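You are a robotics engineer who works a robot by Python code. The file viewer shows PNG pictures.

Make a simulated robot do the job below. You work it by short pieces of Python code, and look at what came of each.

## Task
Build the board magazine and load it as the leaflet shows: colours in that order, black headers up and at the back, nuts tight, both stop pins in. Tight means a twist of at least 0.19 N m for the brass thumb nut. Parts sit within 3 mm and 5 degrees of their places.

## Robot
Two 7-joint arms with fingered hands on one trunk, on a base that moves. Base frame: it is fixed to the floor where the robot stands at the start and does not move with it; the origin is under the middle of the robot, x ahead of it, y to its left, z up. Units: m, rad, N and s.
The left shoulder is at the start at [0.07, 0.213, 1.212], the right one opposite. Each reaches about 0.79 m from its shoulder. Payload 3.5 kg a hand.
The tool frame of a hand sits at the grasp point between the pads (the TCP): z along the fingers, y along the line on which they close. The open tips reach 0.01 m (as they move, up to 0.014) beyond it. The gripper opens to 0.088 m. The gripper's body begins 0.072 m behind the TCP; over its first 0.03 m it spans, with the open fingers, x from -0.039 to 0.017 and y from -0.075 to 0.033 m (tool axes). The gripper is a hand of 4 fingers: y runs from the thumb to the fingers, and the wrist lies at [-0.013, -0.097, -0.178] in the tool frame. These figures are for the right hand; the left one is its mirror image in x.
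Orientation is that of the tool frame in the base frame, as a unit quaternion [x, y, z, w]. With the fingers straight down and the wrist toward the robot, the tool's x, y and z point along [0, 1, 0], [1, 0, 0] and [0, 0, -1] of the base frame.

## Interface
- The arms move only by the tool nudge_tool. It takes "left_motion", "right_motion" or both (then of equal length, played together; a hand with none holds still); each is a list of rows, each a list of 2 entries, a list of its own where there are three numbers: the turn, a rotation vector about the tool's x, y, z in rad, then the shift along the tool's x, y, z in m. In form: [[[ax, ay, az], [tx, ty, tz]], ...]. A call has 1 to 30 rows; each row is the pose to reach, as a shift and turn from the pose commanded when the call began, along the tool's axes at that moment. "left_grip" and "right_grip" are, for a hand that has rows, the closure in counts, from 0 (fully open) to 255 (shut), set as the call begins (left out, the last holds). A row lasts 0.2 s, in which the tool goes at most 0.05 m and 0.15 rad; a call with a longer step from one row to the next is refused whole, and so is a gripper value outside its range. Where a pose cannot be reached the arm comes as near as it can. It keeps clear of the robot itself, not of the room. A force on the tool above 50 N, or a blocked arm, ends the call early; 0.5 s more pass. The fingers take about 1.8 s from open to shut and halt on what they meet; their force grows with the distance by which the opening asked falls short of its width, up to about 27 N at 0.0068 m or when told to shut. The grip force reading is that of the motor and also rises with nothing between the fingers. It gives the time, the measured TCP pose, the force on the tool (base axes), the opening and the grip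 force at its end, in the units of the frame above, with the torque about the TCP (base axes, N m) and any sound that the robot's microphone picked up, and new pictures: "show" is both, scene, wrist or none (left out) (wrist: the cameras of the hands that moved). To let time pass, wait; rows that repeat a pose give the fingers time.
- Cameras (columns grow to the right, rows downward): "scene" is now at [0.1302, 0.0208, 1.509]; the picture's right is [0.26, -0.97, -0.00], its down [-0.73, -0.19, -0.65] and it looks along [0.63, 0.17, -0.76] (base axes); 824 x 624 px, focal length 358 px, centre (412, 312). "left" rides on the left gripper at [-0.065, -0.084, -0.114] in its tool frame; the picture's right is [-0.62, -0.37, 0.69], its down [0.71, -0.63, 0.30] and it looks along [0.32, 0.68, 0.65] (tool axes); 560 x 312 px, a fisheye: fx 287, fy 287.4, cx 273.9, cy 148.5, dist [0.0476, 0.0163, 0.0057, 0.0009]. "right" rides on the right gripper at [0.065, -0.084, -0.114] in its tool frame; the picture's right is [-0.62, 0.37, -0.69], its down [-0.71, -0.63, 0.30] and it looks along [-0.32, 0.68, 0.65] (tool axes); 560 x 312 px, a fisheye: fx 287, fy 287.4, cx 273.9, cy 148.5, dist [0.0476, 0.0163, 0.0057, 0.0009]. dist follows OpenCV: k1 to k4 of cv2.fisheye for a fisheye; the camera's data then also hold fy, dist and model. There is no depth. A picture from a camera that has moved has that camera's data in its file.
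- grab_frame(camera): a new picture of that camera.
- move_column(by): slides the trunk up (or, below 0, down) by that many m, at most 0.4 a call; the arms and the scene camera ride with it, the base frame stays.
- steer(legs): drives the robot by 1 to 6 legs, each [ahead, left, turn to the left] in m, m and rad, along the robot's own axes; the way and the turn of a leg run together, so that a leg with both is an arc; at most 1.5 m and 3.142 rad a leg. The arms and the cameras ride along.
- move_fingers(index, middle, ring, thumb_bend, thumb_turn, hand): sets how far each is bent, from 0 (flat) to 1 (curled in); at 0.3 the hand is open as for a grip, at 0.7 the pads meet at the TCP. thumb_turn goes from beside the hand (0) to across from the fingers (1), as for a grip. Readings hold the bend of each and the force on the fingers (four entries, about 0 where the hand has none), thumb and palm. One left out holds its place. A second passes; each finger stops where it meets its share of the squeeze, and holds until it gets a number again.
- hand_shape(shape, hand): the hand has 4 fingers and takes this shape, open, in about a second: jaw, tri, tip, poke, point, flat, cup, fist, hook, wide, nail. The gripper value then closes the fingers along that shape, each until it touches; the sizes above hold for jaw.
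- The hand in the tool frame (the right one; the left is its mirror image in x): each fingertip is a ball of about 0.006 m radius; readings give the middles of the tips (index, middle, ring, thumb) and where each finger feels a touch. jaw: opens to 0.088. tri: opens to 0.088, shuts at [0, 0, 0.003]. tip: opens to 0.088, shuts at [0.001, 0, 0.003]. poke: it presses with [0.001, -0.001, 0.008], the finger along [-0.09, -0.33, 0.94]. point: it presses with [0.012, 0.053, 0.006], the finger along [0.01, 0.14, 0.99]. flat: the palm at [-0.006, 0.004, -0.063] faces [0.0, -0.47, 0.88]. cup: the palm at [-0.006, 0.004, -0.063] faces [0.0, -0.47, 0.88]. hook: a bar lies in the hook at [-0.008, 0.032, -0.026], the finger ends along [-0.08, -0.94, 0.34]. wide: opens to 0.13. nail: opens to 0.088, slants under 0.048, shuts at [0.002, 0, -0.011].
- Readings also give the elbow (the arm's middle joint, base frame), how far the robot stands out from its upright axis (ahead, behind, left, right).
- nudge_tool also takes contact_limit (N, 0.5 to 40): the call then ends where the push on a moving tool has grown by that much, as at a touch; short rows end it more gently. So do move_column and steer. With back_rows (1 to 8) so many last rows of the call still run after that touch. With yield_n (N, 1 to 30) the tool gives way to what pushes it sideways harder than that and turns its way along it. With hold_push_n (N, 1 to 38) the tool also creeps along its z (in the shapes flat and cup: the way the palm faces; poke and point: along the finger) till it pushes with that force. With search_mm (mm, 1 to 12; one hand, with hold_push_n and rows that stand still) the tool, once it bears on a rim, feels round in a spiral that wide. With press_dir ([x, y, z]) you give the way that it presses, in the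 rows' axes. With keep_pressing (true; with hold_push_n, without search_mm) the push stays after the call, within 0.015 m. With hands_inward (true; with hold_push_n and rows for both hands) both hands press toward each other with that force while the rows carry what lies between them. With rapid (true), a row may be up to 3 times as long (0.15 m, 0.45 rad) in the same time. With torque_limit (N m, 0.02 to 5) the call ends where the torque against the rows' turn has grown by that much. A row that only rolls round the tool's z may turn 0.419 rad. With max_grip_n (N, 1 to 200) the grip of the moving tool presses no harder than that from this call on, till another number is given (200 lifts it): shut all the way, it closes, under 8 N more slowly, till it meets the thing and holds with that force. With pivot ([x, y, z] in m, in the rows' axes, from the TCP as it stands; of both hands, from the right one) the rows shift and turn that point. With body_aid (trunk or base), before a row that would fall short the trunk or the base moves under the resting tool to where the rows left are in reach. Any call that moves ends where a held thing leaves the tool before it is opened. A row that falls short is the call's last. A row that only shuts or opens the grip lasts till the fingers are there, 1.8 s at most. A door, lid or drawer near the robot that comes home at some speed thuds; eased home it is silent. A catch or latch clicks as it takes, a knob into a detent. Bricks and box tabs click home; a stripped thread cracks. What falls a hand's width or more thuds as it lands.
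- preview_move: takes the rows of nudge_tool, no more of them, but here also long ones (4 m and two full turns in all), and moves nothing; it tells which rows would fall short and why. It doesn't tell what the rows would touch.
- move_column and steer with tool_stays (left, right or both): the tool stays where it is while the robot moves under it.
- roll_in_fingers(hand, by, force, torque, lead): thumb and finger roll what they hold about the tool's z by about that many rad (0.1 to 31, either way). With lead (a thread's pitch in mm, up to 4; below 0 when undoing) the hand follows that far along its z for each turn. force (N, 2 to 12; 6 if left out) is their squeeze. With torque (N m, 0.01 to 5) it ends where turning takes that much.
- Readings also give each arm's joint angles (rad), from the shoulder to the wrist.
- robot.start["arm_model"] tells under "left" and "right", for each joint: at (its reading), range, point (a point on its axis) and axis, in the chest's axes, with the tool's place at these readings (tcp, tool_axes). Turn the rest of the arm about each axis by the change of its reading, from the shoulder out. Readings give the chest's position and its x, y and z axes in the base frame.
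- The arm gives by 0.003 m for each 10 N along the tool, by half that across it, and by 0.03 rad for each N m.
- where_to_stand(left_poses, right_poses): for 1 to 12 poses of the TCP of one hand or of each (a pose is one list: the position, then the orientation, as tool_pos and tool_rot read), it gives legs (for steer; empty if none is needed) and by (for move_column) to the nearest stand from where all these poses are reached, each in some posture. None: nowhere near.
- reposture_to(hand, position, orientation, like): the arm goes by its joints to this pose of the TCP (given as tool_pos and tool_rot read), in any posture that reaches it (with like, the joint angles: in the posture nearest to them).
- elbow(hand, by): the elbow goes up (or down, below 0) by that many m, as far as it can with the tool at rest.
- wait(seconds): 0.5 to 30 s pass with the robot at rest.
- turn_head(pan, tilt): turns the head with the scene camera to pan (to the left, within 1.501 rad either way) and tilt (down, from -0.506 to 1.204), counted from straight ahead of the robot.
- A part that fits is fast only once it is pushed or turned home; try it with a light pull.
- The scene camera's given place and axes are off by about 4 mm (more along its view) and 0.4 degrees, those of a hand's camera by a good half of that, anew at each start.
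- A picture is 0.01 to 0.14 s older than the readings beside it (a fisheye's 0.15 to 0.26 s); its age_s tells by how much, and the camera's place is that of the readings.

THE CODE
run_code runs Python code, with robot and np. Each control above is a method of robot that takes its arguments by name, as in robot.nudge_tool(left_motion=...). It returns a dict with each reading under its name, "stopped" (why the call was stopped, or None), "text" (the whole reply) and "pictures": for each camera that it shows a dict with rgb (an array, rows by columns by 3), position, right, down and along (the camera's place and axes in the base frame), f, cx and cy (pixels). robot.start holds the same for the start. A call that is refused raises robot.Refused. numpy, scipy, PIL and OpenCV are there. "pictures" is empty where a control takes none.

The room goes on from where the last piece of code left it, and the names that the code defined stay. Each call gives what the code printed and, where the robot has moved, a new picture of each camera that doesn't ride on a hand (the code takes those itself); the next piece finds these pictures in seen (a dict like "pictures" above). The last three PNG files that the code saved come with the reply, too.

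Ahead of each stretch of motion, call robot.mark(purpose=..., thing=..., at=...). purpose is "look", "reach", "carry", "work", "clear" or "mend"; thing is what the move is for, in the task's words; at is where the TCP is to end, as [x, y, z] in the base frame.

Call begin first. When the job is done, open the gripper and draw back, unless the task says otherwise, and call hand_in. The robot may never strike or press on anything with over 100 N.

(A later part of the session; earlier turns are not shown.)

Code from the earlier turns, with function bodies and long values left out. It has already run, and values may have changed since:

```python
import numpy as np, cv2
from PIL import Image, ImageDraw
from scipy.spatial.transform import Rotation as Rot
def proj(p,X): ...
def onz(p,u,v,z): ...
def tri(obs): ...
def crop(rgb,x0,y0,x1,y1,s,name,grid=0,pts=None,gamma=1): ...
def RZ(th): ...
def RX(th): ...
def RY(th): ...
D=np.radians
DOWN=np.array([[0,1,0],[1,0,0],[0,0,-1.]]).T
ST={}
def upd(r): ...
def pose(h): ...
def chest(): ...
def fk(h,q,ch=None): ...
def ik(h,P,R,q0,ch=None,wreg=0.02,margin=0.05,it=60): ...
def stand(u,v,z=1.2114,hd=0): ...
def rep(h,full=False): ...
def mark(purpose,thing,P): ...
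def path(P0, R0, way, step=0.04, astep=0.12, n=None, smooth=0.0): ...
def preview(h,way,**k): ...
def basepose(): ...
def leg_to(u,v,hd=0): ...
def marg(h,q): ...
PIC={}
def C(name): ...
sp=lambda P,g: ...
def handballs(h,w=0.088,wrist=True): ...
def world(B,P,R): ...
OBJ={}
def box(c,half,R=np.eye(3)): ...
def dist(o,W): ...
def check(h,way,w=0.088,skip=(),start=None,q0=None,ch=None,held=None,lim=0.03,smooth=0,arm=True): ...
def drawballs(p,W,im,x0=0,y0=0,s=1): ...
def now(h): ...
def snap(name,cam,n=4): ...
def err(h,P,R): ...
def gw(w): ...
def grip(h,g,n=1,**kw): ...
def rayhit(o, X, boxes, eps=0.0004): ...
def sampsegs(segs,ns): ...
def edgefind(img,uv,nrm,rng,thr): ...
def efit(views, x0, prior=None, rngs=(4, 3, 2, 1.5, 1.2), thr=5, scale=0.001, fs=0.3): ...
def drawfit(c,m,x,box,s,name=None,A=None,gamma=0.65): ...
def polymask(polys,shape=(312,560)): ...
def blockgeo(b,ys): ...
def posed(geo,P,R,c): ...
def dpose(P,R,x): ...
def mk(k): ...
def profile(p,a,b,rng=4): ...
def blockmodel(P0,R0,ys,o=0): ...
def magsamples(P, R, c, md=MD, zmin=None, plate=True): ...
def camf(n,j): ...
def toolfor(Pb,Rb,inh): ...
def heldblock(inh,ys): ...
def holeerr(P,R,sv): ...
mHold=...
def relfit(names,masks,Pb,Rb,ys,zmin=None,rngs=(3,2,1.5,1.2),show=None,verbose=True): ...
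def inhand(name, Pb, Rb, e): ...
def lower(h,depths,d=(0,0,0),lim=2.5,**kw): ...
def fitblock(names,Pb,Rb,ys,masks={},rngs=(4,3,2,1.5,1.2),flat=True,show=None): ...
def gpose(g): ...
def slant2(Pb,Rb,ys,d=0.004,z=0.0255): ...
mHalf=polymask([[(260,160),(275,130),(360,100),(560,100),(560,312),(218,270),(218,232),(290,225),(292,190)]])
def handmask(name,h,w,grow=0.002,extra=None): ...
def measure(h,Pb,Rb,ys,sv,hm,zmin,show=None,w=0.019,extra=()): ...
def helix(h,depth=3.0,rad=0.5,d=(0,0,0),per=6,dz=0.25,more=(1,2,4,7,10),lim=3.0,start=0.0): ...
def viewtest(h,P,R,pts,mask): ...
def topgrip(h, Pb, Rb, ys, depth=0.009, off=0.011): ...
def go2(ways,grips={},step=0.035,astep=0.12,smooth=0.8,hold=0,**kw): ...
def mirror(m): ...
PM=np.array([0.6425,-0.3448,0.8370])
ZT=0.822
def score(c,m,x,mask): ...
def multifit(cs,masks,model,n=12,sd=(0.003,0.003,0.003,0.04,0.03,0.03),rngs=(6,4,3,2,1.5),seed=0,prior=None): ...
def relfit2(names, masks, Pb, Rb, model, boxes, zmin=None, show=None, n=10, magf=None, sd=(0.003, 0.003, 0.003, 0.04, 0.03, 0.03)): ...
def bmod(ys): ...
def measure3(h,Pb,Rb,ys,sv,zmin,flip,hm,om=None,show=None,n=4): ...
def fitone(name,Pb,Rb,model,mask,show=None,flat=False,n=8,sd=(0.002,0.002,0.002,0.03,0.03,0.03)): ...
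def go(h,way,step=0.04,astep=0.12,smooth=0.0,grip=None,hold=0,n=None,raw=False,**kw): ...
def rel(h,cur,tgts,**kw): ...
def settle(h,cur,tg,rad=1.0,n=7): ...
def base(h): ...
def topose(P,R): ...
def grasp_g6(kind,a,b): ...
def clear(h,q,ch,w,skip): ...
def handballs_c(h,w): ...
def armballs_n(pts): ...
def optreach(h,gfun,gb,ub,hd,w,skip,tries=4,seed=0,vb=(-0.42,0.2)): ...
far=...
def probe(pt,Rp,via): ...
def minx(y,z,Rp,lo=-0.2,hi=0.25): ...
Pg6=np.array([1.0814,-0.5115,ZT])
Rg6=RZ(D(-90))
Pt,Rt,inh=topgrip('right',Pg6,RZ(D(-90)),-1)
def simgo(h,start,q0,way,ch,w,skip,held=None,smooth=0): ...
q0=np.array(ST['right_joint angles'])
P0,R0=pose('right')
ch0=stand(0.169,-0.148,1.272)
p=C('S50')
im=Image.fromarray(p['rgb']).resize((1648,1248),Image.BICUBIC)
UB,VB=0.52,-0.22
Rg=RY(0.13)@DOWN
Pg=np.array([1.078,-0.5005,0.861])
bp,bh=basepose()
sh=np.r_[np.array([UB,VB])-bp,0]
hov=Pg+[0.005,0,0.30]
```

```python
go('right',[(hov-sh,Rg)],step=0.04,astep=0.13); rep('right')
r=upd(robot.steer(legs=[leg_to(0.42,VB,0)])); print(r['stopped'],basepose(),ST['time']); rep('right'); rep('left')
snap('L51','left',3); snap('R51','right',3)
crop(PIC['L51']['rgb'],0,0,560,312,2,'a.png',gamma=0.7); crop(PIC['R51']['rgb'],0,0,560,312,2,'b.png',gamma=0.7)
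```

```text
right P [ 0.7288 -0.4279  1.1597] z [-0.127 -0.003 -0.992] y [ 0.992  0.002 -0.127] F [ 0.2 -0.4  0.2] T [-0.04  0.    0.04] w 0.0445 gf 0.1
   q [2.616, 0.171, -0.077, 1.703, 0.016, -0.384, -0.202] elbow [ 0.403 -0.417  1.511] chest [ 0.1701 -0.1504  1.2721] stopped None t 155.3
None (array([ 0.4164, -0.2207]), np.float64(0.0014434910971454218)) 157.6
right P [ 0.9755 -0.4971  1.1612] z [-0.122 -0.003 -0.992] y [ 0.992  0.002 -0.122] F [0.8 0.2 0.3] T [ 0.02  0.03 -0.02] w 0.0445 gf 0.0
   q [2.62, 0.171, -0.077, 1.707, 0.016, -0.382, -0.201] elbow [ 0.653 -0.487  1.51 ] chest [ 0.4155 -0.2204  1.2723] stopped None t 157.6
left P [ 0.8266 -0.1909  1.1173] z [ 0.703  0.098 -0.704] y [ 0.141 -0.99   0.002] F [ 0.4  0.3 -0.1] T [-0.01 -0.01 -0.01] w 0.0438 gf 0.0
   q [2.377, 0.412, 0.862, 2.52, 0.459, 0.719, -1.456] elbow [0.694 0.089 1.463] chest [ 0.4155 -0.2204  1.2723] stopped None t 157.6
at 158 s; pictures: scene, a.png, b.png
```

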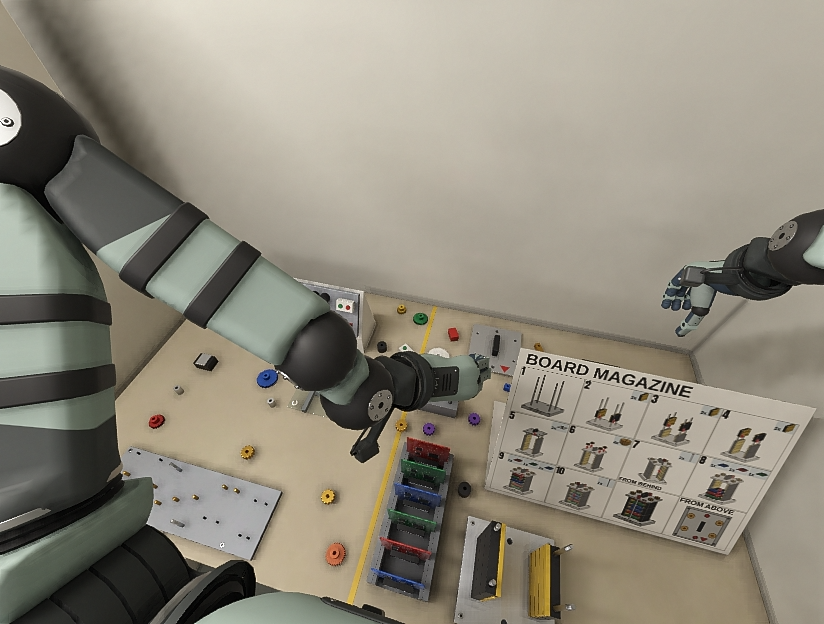

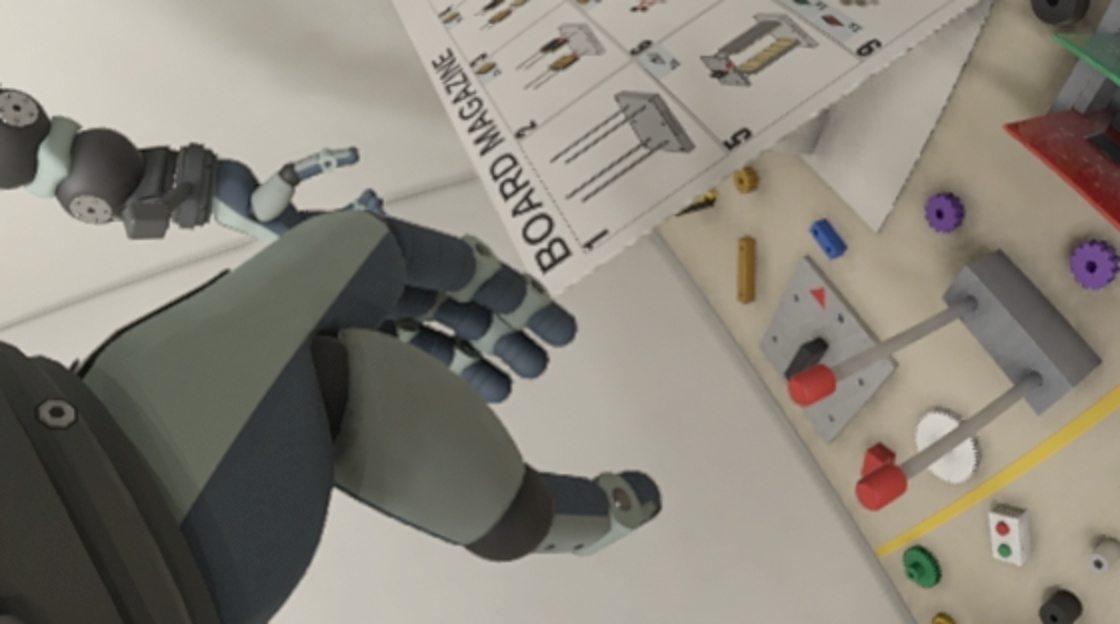

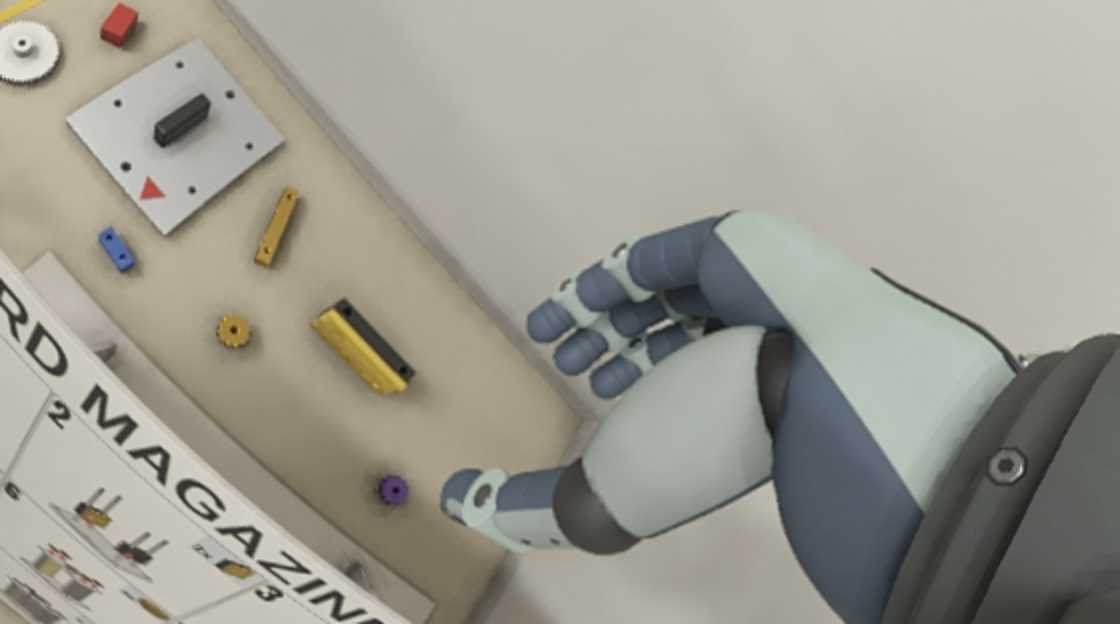

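```python
snap('S51','scene',6); snap('R51','right',5); snap('L51','left',5)
p=C('S51')
ims=[]
for k,P in(('n1',(0.8477,-0.1062,0.835)),('n2',(0.6801,-0.0113,0.835)),('n3',(0.7155,0.1781,0.835))):
    u,v=proj(p,np.array(P)); print(k,u,v); ims.append(crop(p['rgb'],int(u)-20,int(v)-20,int(u)+20,int(v)+20,10,None,pts=[(u,v)]))
q=C('R51'); u,v=proj(q,np.array([1.0173,-0.4289,0.835])); ims.append(crop(q['rgb'],int(u)-20,int(v)-20,int(u)+20,int(v)+20,10,None,pts=[(u,v)]))
Image.fromarray(np.hstack([np.array(i) for i in ims])).save('a.png')
crop(p['rgb'],350,400,600,624,6,'b.png',grid=20,gamma=0.7)
P,R=fitone('R51',Pg6,Rg6,bmod(-1)[0],mHalf,flat=True); 
drawfit(C('R51'),lambda x,c:bmod(-1)[0](P,R,c),None,(130,130,230,220),10,'c.png')
```

```text
n1 400.80690097812834 424.0484575154606
n2 327.58742735155926 495.1866819195574
n3 247.00544874272825 450.83912882068546
scores [160, 160, 160, 160, 160, 160, 160, 160]
fit [ 1.0814 -0.5142  0.8232] [ -0.1    0.04 -90.42]
at 158 s; pictures: a.png, b.png, c.png
```

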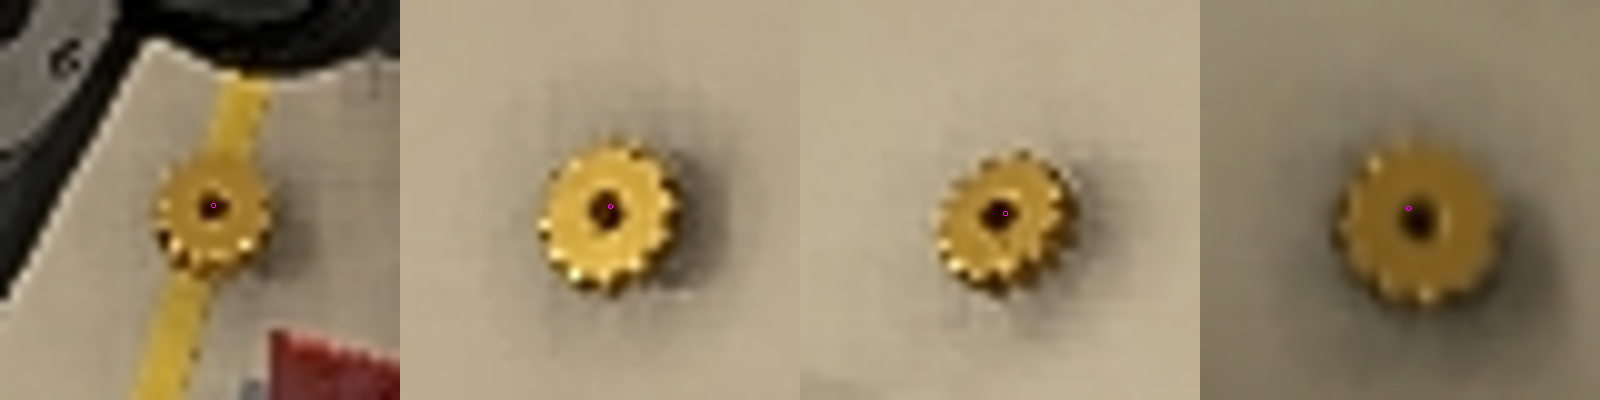

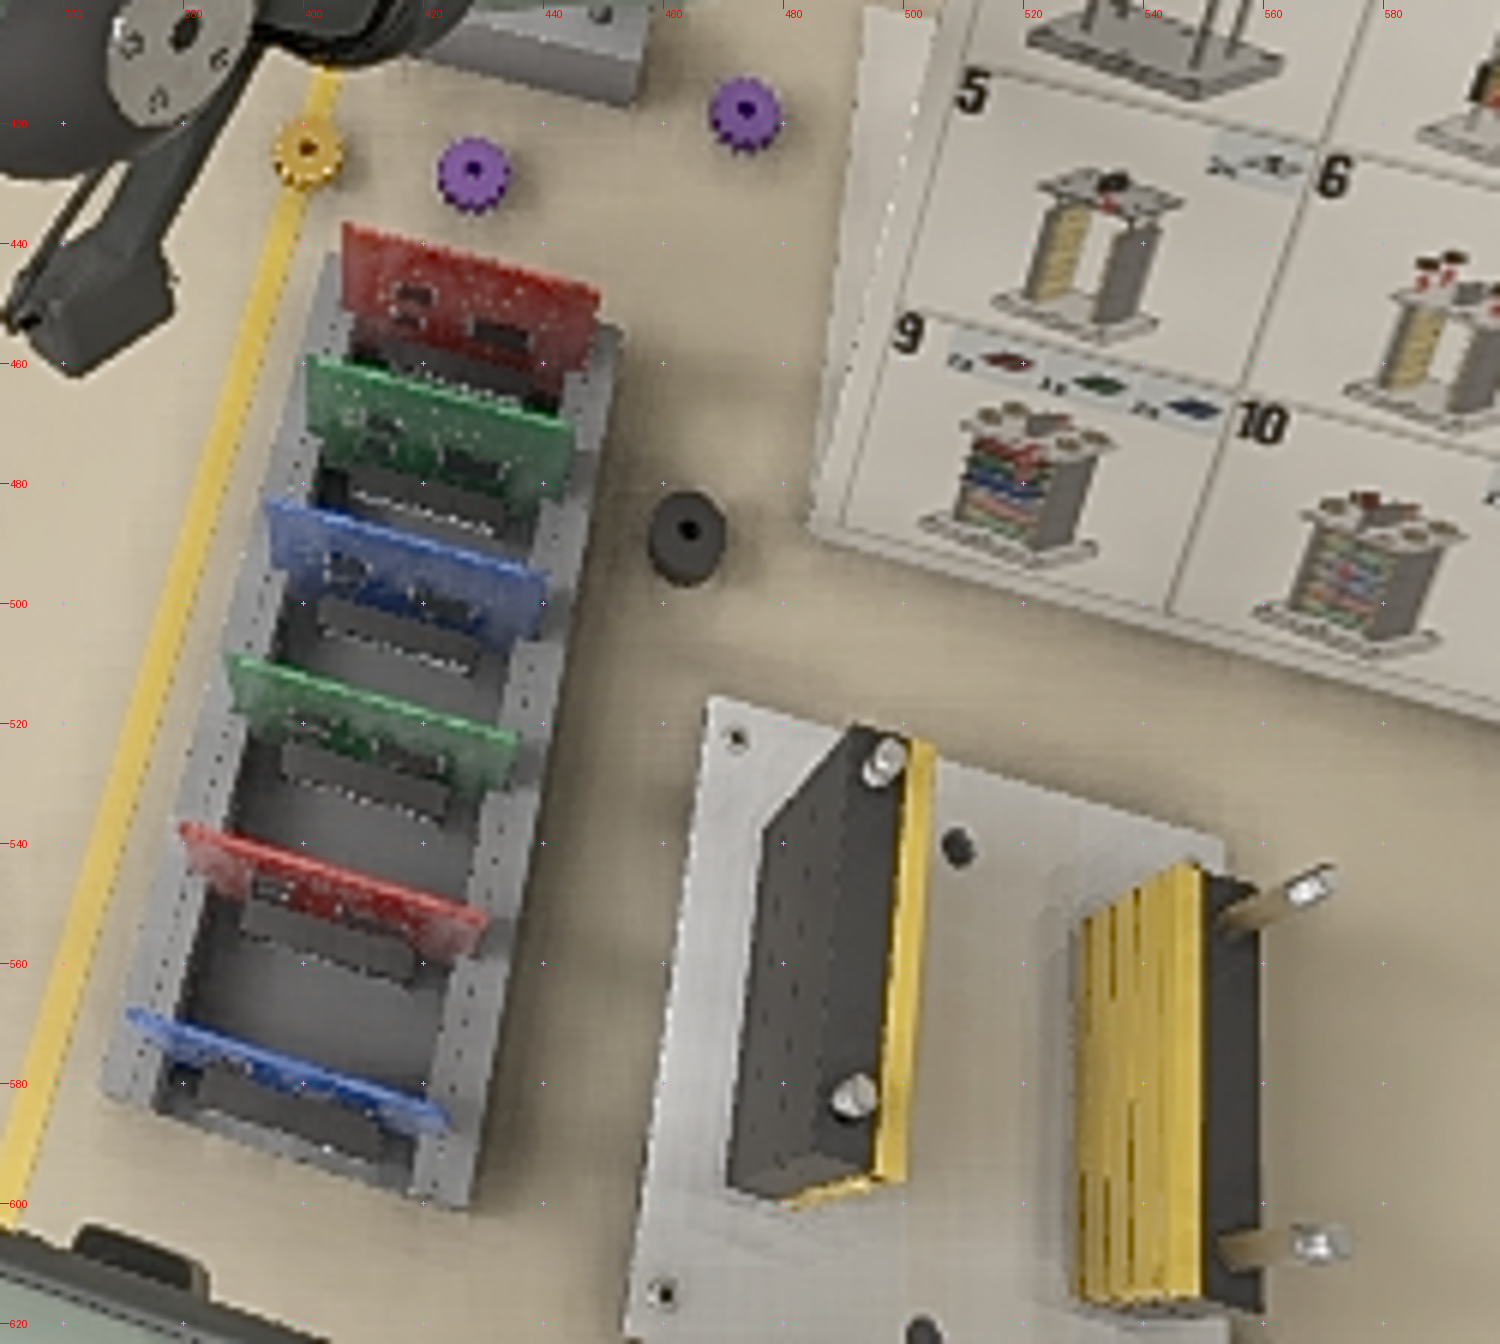

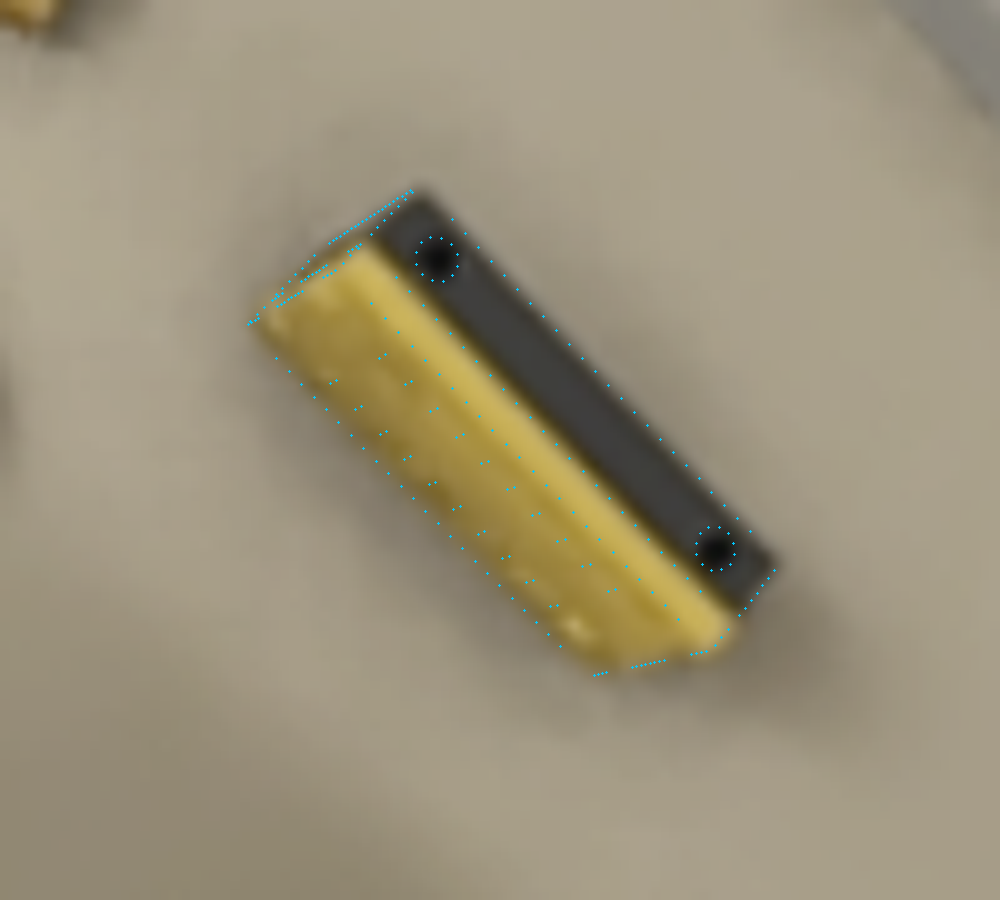

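```python
Pg6,Rg6=P,R; Pg6[2]=ZT
r=upd(robot.steer(legs=[leg_to(0.518,VB,0)])); print(r['stopped'],basepose(),ST['time']); rep('right'); rep('left')
snap('L52','left',4); snap('R52','right',4); snap('S52','scene',4)
crop(PIC['L52']['rgb'],0,0,560,312,2,'a.png',gamma=0.7); crop(PIC['R52']['rgb'],0,0,560,312,2,'b.png',gamma=0.7)
```

```text
None (array([ 0.5164, -0.2229]), np.float64(-0.0015565089028545809)) 159.5
right P [ 1.0813 -0.4966  1.1598] z [-0.127  0.001 -0.992] y [ 0.992  0.009 -0.127] F [-0.1 -0.1 -0.7] T [0.   0.03 0.01] w 0.0445 gf 0.1
   q [2.62, 0.171, -0.077, 1.709, 0.016, -0.382, -0.201] elbow [ 0.758 -0.49   1.511] chest [ 0.5214 -0.2217  1.2722] stopped None t 159.5
left P [ 0.9319 -0.1912  1.1163] z [ 0.698  0.101 -0.709] y [ 0.146 -0.989  0.003] F [ 0.2  0.5 -0.4] T [-0.01  0.   -0.01] w 0.0438 gf 0.0
   q [2.377, 0.412, 0.862, 2.522, 0.459, 0.717, -1.452] elbow [0.794 0.091 1.462] chest [ 0.5214 -0.2217  1.2722] stopped None t 159.5
at 160 s; pictures: scene, a.png, b.png
```

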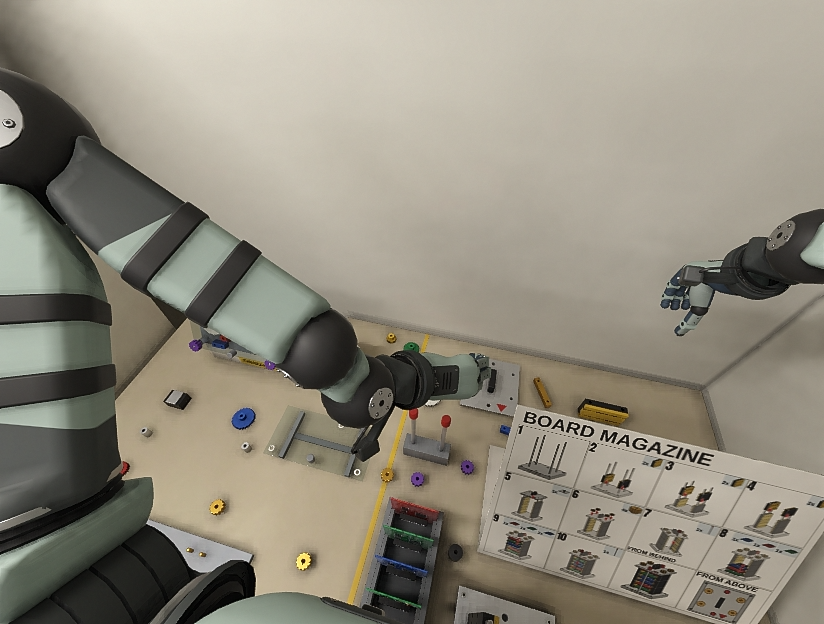

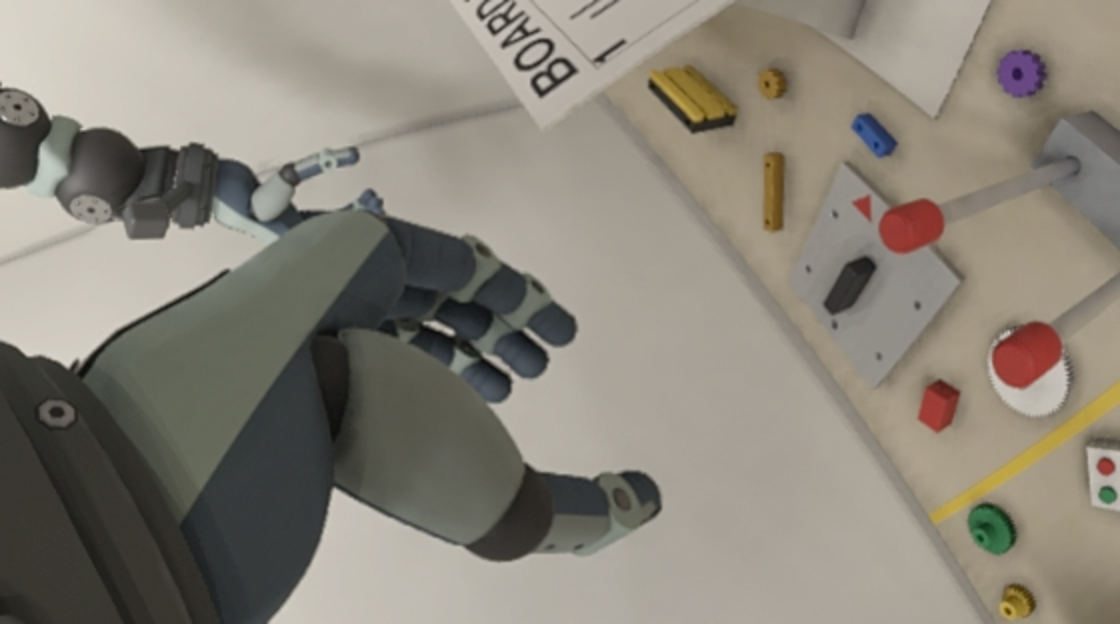

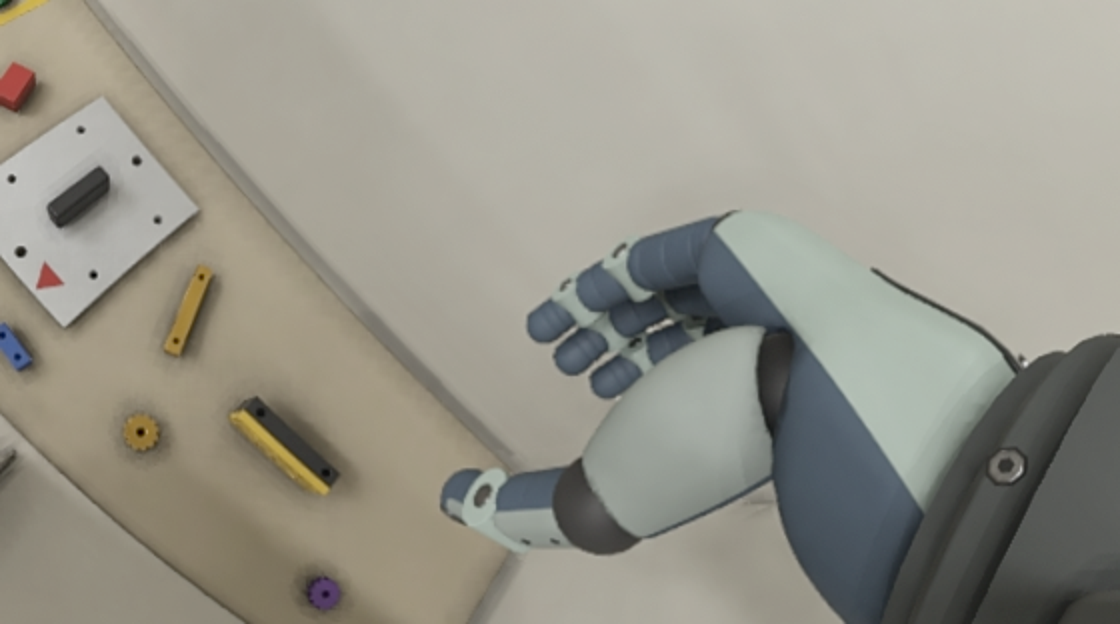

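```python
print(tri([(C('S52'),517,404.5),(C('L52'),272,64)]))
print(onz(C('S52'),517,404.5,1.089),onz(C('S51'),815,409,1.089),onz(C('S51'),520,347,1.089))
P,R=fitone('R52',Pg6,Rg6,bmod(-1)[0],mHalf,flat=True)
Pg6=np.r_[P[:2],ZT]; Rg6=RZ(Rot.from_matrix(R).as_euler('xyz')[2])
Pg,Rg0,_=topgrip('right',Pg6,Rg6,-1)
print(Pg,Rg0)
```

```text
(array([ 0.919 , -0.2947,  1.0839]), [array([0.1, 0.2]), array([-0.1,  0.5])])
[ 0.9165 -0.2936  1.089 ] [ 0.9136 -0.7093  1.089 ] [ 0.9164 -0.2925  1.089 ]
scores [154, 154, 154, 154, 154, 154, 154, 94]
fit [ 1.0859 -0.5151  0.821 ] [  0.02   0.1  -89.86]
[ 1.0825 -0.5041  0.861 ] [[-0.0024  1.      0.    ]
 [ 1.      0.0024  0.    ]
 [ 0.      0.     -1.    ]]
at 160 s; pictures: none, as the robot has not moved
```

```python
OBJ['leaflet']=('box',OBJ['leaflet'][1]+[0.004,0,0],OBJ['leaflet'][2],OBJ['leaflet'][3])
OBJ['g6']=box(Pg6+[-0.003,0,0.024],[0.01,0.042,0.024])
Rg=RY(0.13)@Rg0
print(simgo('right',pose('right'),ST['right_joint angles'],[(Pg,Rg)],chest(),0.045,['g6'])[:4])
print(preview('right',[(Pg+[0,0,0.15],Rg),(Pg,Rg)]))
mark('reach','sixth guide block',Pg)
go('right',[(Pg+[0.003,0,0.055],Rg)],step=0.035,raw=True); rep('right'); now('right'); err('right',Pg,Rg)
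print(simgo('right',pose('right'),ST['right_joint angles'],[(Pg,Rg)],chest(),0.045,['g6'])[:4])
snap('L53','left',4); snap('R53','right',4); snap('S53','scene',4)
crop(PIC['L53']['rgb'],0,0,560,312,2,'b.png',gamma=0.7)
P,R=fitone('R53',Pg6,Rg6,bmod(-1)[0],mHalf,flat=True,show=((100,80,360,312),4))
```

```text
(array([ 1.8094,  0.2299, -0.0081,  1.423 , -0.0729,  0.1231, -0.2321]), np.float64(0.0), np.float64(0.4), {'wallB': (0.067, 0.93, [-0.03, 0.04, -0.04]), 'leaflet': (0.021, 1.0, 'arm17'), 'table': (0.026, 1.0, [-0.02, 0.03, 0.0]), 'n4': (0.07, 1.0, [0.0, -0.03, 0.0])})
every row is in reach
right fingertips at the last pose, as now bent (base frame): [[1.213, -0.086, 0.853], [1.218, -0.099, 0.854], [1.224, -0.112, 0.857], [1.161, -0.111, 0.862]]
right P [ 1.0817 -0.5043  0.9144] z [-0.129 -0.001 -0.992] y [ 0.992  0.009 -0.129] F [-0.2  0.7  0.8] T [-0.03  0.01  0.  ] w 0.0445 gf 0.1
   q [1.99, 0.236, -0.038, 1.566, -0.066, 0.094, -0.246] elbow [ 0.861 -0.508  1.364] chest [ 0.5223 -0.2224  1.274 ] stopped None t 162.0
err mm [ 0.  -2.8 54.8] deg [ 0.03 -0.2   0.11]
(array([ 1.8045,  0.2286, -0.0073,  1.423 , -0.0725,  0.1275, -0.2311]), np.float64(0.0), np.float64(0.63), {'table': (0.026, 1.0, [-0.02, 0.03, 0.0]), 'wallB': (0.067, 0.33, [-0.03, 0.04, -0.04]), 'leaflet': (0.022, 1.0, 'arm17'), 'n4': (0.07, 1.0, [0.0, -0.03, 0.0])})
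scores [138, 138, 138, 138, 138, 138, 138, 58]
fit [ 1.0876 -0.5162  0.8234] [  0.04  -0.02 -90.49]
at 162 s; pictures: scene, b.png, a.png
```

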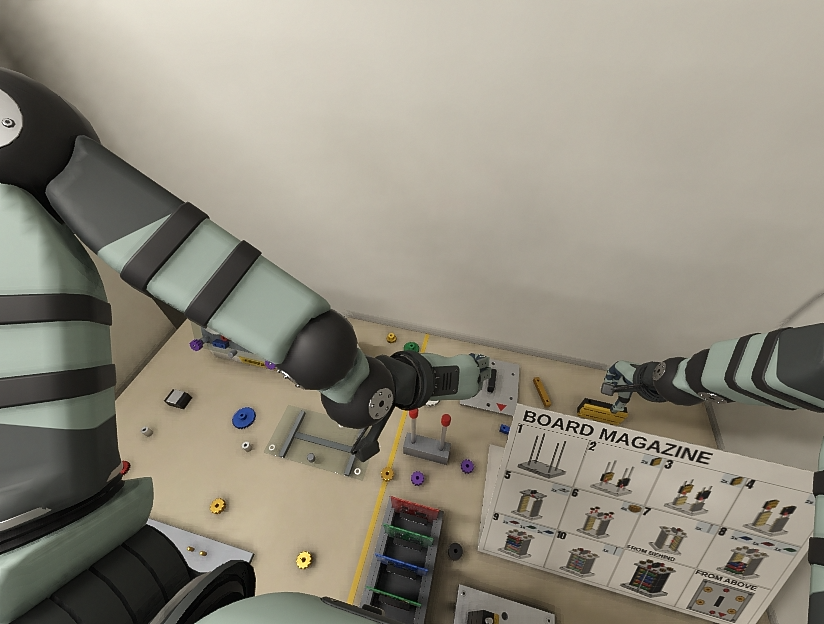

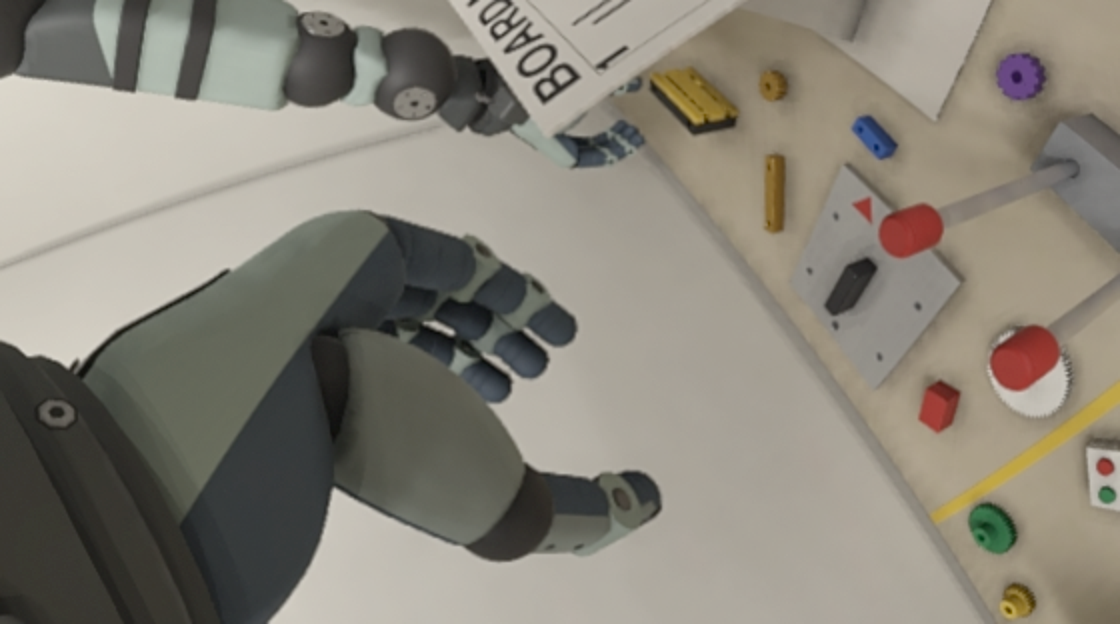

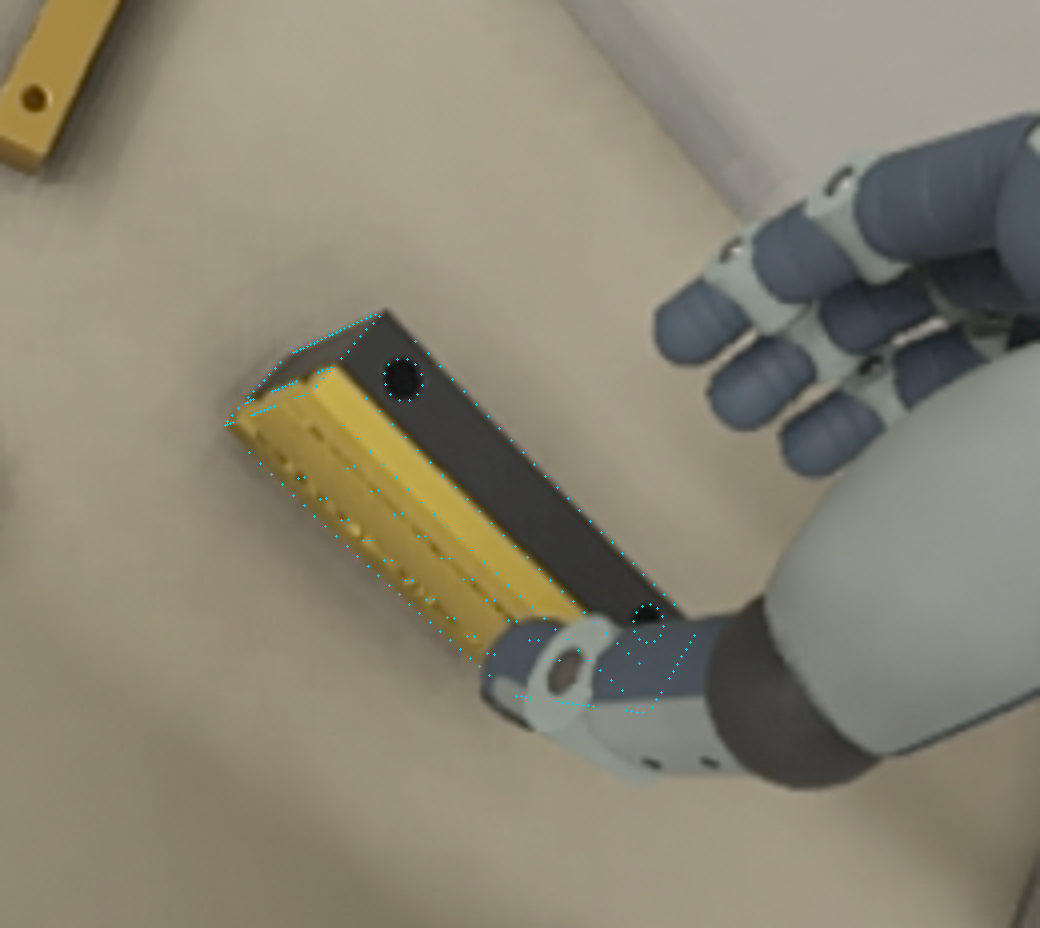

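```python
Pg6=P.copy(); Rg6=RZ(Rot.from_matrix(R).as_euler('xyz')[2])
Pg,Rg0,_=topgrip('right',Pg6,Rg6,-1,depth=0.010); Rg=RY(0.12)@Rg0; Pg=Pg+[0.0015,0,0]
go('right',[(Pg+[0,0,0.025],Rg),(Pg,Rg)],step=0.015,raw=True,contact_limit=6); rep('right'); now('right'); err('right',Pg,Rg)
r=grip('right',255,max_grip_n=200); rep('right'); print(ST['right_finger forces'],ST['right_fingertips'])
snap('L54','left',3); snap('R54','right',4)
crop(PIC['L54']['rgb'],0,0,560,312,2,'b.png',gamma=0.7)
P,R=fitone('R54',Pg6,Rg6,bmod(-1)[0],mHold,show=((140,60,400,312),4))
```

```text
right P [ 1.0866 -0.5035  0.8616] z [-0.126 -0.004 -0.992] y [ 0.992 -0.008 -0.126] F [-0.8 -0.8  0. ] T [-0.02 -0.02 -0.02] w 0.0445 gf 0.1
   q [1.81, 0.223, -0.007, 1.421, -0.065, 0.129, -0.22] elbow [ 0.871 -0.502  1.312] chest [ 0.5224 -0.2223  1.274 ] stopped None t 164.6
err mm [ 0.1  1.  -0.7] deg [-0.01  0.28 -0.02]
right P [ 1.0866 -0.5031  0.8616] z [-0.126 -0.004 -0.992] y [ 0.992 -0.008 -0.126] F [0.1 0.3 0.7] T [-0.01 -0.03  0.03] w 0.0146 gf 26.5
   q [1.81, 0.223, -0.007, 1.422, -0.065, 0.131, -0.22] elbow [ 0.871 -0.502  1.312] chest [ 0.5224 -0.2223  1.274 ] stopped None t 166.3
[10.8, 3.4, 2.9, 0.1, 17.1, 0.1] [[0.0049, 0.011, 0.0044], [-0.0088, 0.0114, 0.0025], [-0.023, 0.0103, 0.0002], [0.0009, -0.0157, 0.002]]
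scores [74, 54, 48, 47, 47, 46, 38, 28]
fit [ 1.0829 -0.5136  0.8232] [  0.49  -0.58 -91.69]
at 166 s; pictures: scene, b.png, a.png
```

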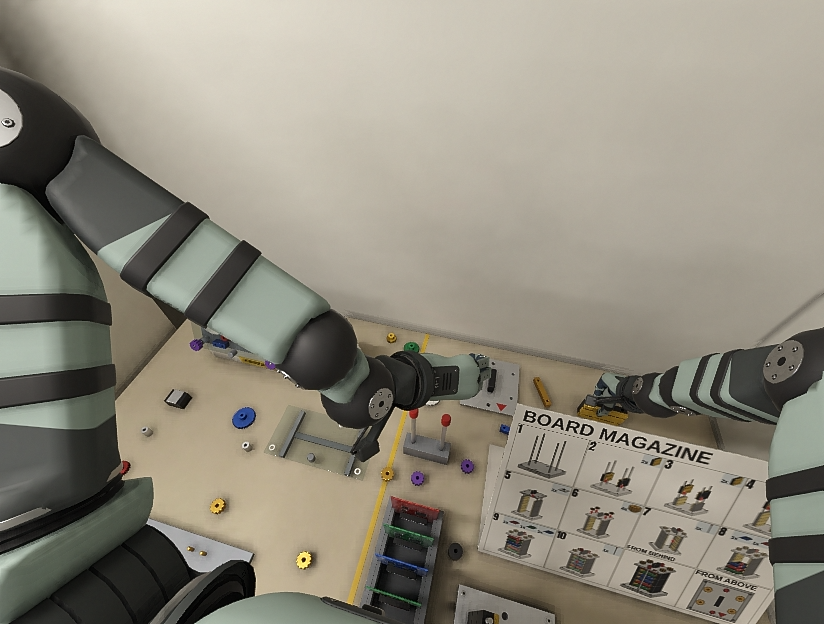

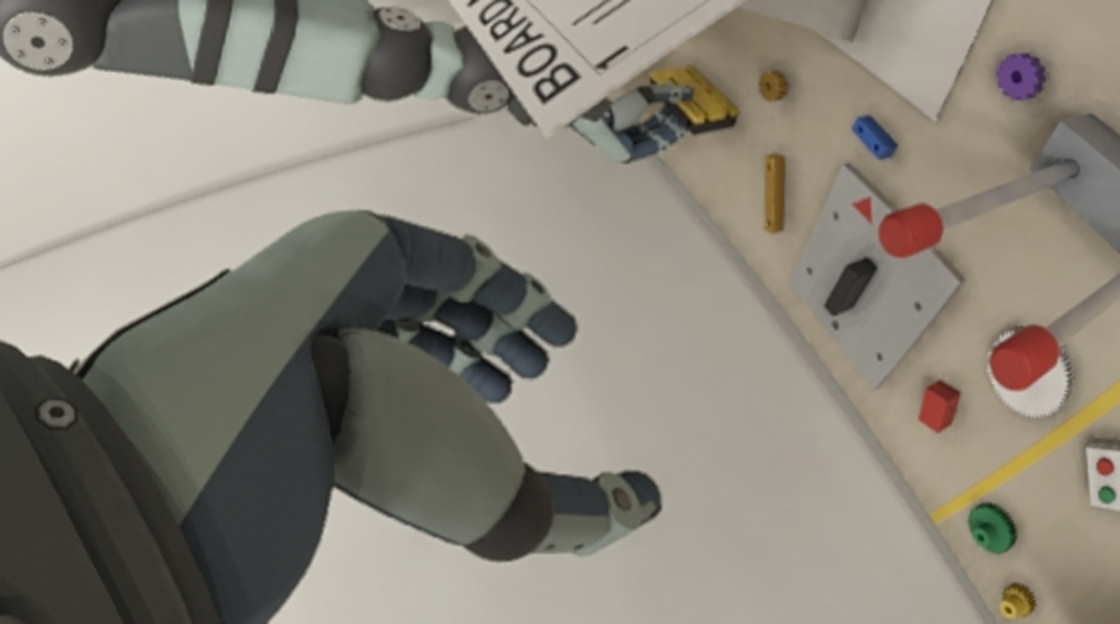

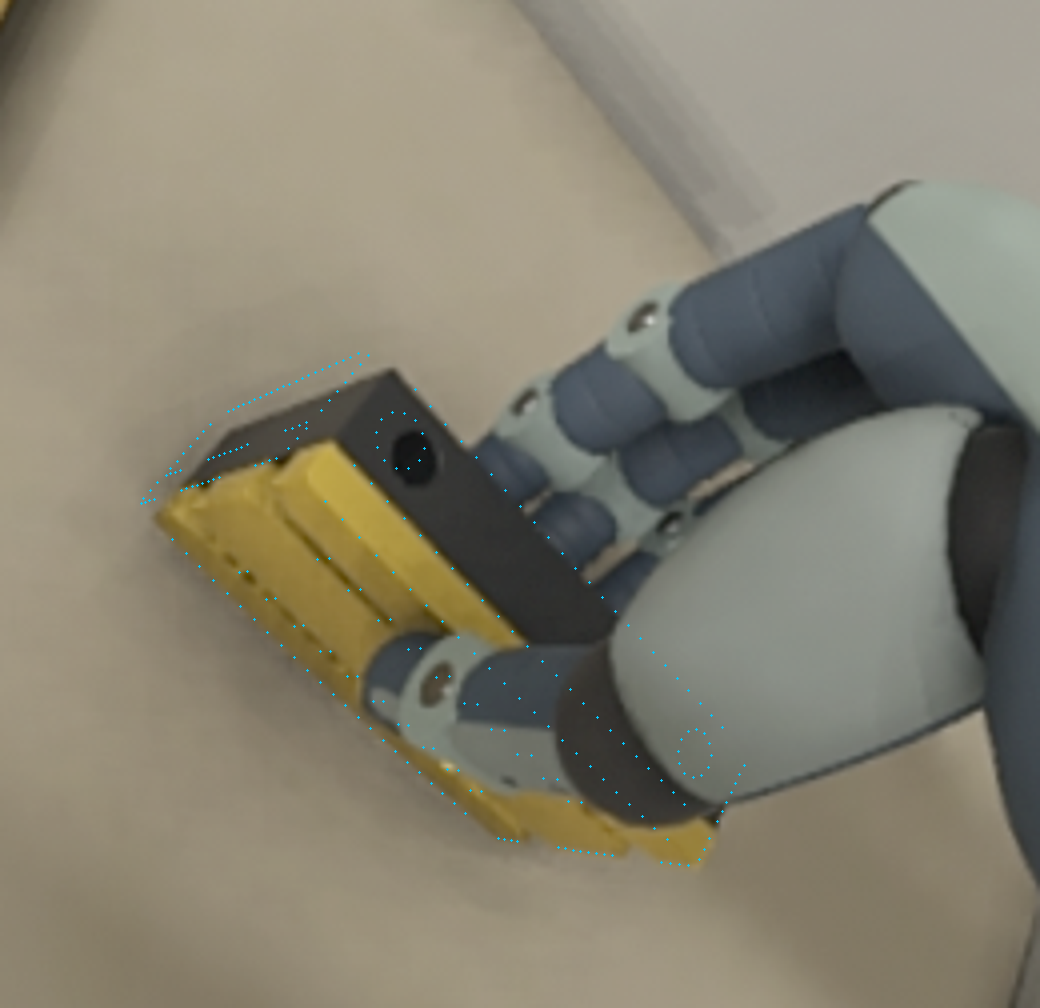

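```python
Pt,Rt=pose('right'); INH=(Rt.T@(Pg6+[-0.004,0,0]-Pt),Rt.T@RZ(D(-1.5))@Rg6)
Pb6=PM+[0,-0.048,0.096]; Rb6=RZ(np.pi)
Ph,Rh=toolfor(Pb6+[0,0,0.0692+0.010],Rb6,INH); Pe,_=toolfor(Pb6,Rb6,INH)
up=Pt+[0,0,0.315]; del OBJ['g6']
q,me,mm,res,_=simgo('right',(Pt,Rt),ST['right_joint angles'],[(up,Rt)],chest(),0.02,[],held=heldblock(INH,-1)); print(q.round(2),me,mm,res)
for ub,vb,cz in((0.169,-0.146,1.272),(0.169,-0.146,1.214),(0.2,-0.12,1.272),(0.14,-0.12,1.272)):
    sh=np.array([ub-0.52,vb+0.222,cz-1.272]); ch=stand(ub,vb,cz)
    q2,me,mm,res,pts=simgo('right',(up+sh,Rt),q,[(Ph+[0,0,0.04],Rh),(Ph,Rh)],ch,0.02,[],held=heldblock(INH,-1))
    q3,me3,mm3,res3,pts3=simgo('right',(Ph,Rh),q2,[(Pe,Rh)],ch,0.02,[])
    print(ub,vb,cz,q2.round(2),me,mm,q3.round(2),me3,mm3,pts3[3].round(2)); print('   ',res,res3)
```

```text
[ 2.62  0.17 -0.08  1.66  0.02 -0.43 -0.2 ] 0.0 0.34 {'table': (0.02, 0.06, [0.02, -0.0, 0.03]), 'wallB': (0.069, 1.0, [0.01, 0.04, -0.03]), 'leaflet': (0.032, 0.06, 'arm19'), 'bar': (0.062, 0.06, [0.02, -0.0, 0.03]), 'n4': (0.062, 0.06, [0.02, -0.0, 0.03])}
0.169 -0.146 1.272 [ 2.35 -0.1   0.19  1.78  0.7  -0.55  1.37] 0.0 0.3 [ 2.13 -0.1   0.18  1.71  0.68 -0.42  1.44] 0.0 0.3 [ 0.5  -0.32  1.4 ]
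    {'rodBR': (0.009, 1.0, [0.02, -0.0, 0.03]), 'rodFR': (0.009, 1.0, [-0.05, -0.0, 0.03])} {'rodFR': (0.019, 1.0, [-0.02, 0.02, 0.0]), 'rodBR': (0.013, 1.0, [0.0, 0.02, 0.0]), 'colL': (0.059, 1.0, [0.0, -0.02, -0.02]), 'colR': (0.028, 1.0, [0.0, 0.02, 0.0]), 'rodBL': (0.065, 1.0, [0.0, -0.03, -0.04])}
0.169 -0.146 1.214 [ 2.49 -0.11  0.18  1.78  0.71 -0.68  1.29] 0.0 0.28 [ 2.29 -0.1   0.18  1.77  0.69 -0.51  1.39] 0.0 0.3 [ 0.47 -0.32  1.39]
    {'rodBR': (0.009, 1.0, [0.02, -0.0, 0.03]), 'rodFR': (0.009, 1.0, [-0.05, -0.0, 0.03])} {'rodFR': (0.019, 1.0, [-0.02, 0.02, 0.0]), 'rodBR': (0.013, 1.0, [0.0, 0.02, 0.0]), 'colL': (0.059, 1.0, [0.0, -0.02, -0.02]), 'colR': (0.028, 1.0, [0.0, 0.02, 0.0]), 'rodBL': (0.065, 1.0, [0.0, -0.03, -0.04])}
0.2 -0.12 1.272 [ 2.41 -0.05  0.15  1.94  0.66 -0.46  1.39] 0.0 0.32 [ 2.18 -0.05  0.14  1.87  0.64 -0.31  1.47] 0.0 0.35 [ 0.52 -0.31  1.42]
    {'rodBR': (0.009, 1.0, [0.02, -0.0, 0.03]), 'rodFR': (0.009, 1.0, [-0.05, -0.0, 0.03])} {'rodFR': (0.019, 1.0, [-0.02, 0.02, 0.0]), 'rodBR': (0.013, 1.0, [0.0, 0.02, 0.0]), 'colL': (0.059, 1.0, [0.0, -0.02, -0.02]), 'colR': (0.028, 1.0, [0.0, 0.02, 0.0]), 'rodBL': (0.065, 1.0, [0.0, -0.03, -0.04])}
0.14 -0.12 1.272 [ 2.28 -0.06  0.13  1.64  0.71 -0.58  1.26] 0.0 0.33 [ 2.07 -0.06  0.13  1.57  0.69 -0.46  1.33] 0.0 0.34 [ 0.48 -0.31  1.39]
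    {'rodBR': (0.009, 1.0, [0.02, -0.0, 0.03]), 'rodFR': (0.009, 1.0, [-0.05, -0.0, 0.03])} {'rodFR': (0.019, 1.0, [-0.02, 0.02, 0.0]), 'rodBR': (0.013, 1.0, [0.0, 0.02, 0.0]), 'colL': (0.059, 1.0, [0.0, -0.02, -0.02]), 'colR': (0.028, 1.0, [0.0, 0.02, 0.0]), 'rodBL': (0.065, 1.0, [0.0, -0.03, -0.04])}
at 166 s; pictures: none, as the robot has not moved
```

```python
mark('carry','sixth guide block',Pe)
go('right',[(Pt+[0,0,0.02],Rt),(up,Rt)],step=0.035,raw=True); rep('right'); print(ST['right_finger forces'])
assert ST['right_gripper_width']>0.01 and pose('right')[0][2]>1.165
r=upd(robot.steer(legs=[leg_to(0.18,-0.135,0)])); print(r['stopped'],basepose(),ST['time']); rep('right'); rep('left')
snap('R55','right',4); snap('S55','scene',4)
P,R=pose('right'); Pb,Rb=fitone('R55',P+R@INH[0],R@INH[1],bmod(-1)[0],mHold,show=((140,60,400,312),4),n=16,sd=(0.002,0.002,0.002,0.05,0.05,0.04))
```

```text
right P [ 1.0827 -0.5009  1.1761] z [-0.125 -0.002 -0.992] y [ 0.992 -0.008 -0.125] F [-0.   0.2 -1.4] T [-0.02 -0.    0.02] w 0.0111 gf 26.9
   q [2.644, 0.164, -0.086, 1.686, 0.019, -0.426, -0.19] elbow [ 0.751 -0.485  1.52 ] chest [ 0.5194 -0.2232  1.2725] stopped None t 169.2
[16.1, 7.0, 3.5, 0.0, 26.4, 0.1]
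None (array([ 0.1747, -0.131 ]), np.float64(0.0034434910971454236)) 172.0
right P [ 0.7418 -0.4109  1.1761] z [-0.122 -0.003 -0.992] y [ 0.992 -0.001 -0.122] F [-0.7 -0.3 -1. ] T [-0.01 -0.03  0.  ] w 0.0111 gf 27.3
   q [2.644, 0.164, -0.086, 1.686, 0.019, -0.426, -0.19] elbow [ 0.415 -0.398  1.514] chest [ 0.1778 -0.1333  1.2742] stopped None t 172.0
left P [ 0.5882 -0.1016  1.1182] z [ 0.698  0.106 -0.708] y [ 0.15  -0.989  0.   ] F [ 0.  -0.4  0.4] T [0. 0. 0.] w 0.0438 gf 0.1
   q [2.377, 0.412, 0.862, 2.52, 0.459, 0.717, -1.454] elbow [0.448 0.177 1.461] chest [ 0.1778 -0.1333  1.2742] stopped None t 172.0
scores [136, 136, 136, 136, 136, 85, 84, 82, 75, 56, 52, 52, 49, 47, 45, 35]
fit [ 0.7372 -0.4249  1.138 ] [ -4.07  -1.52 -95.33]
at 172 s; pictures: scene, a.png
```

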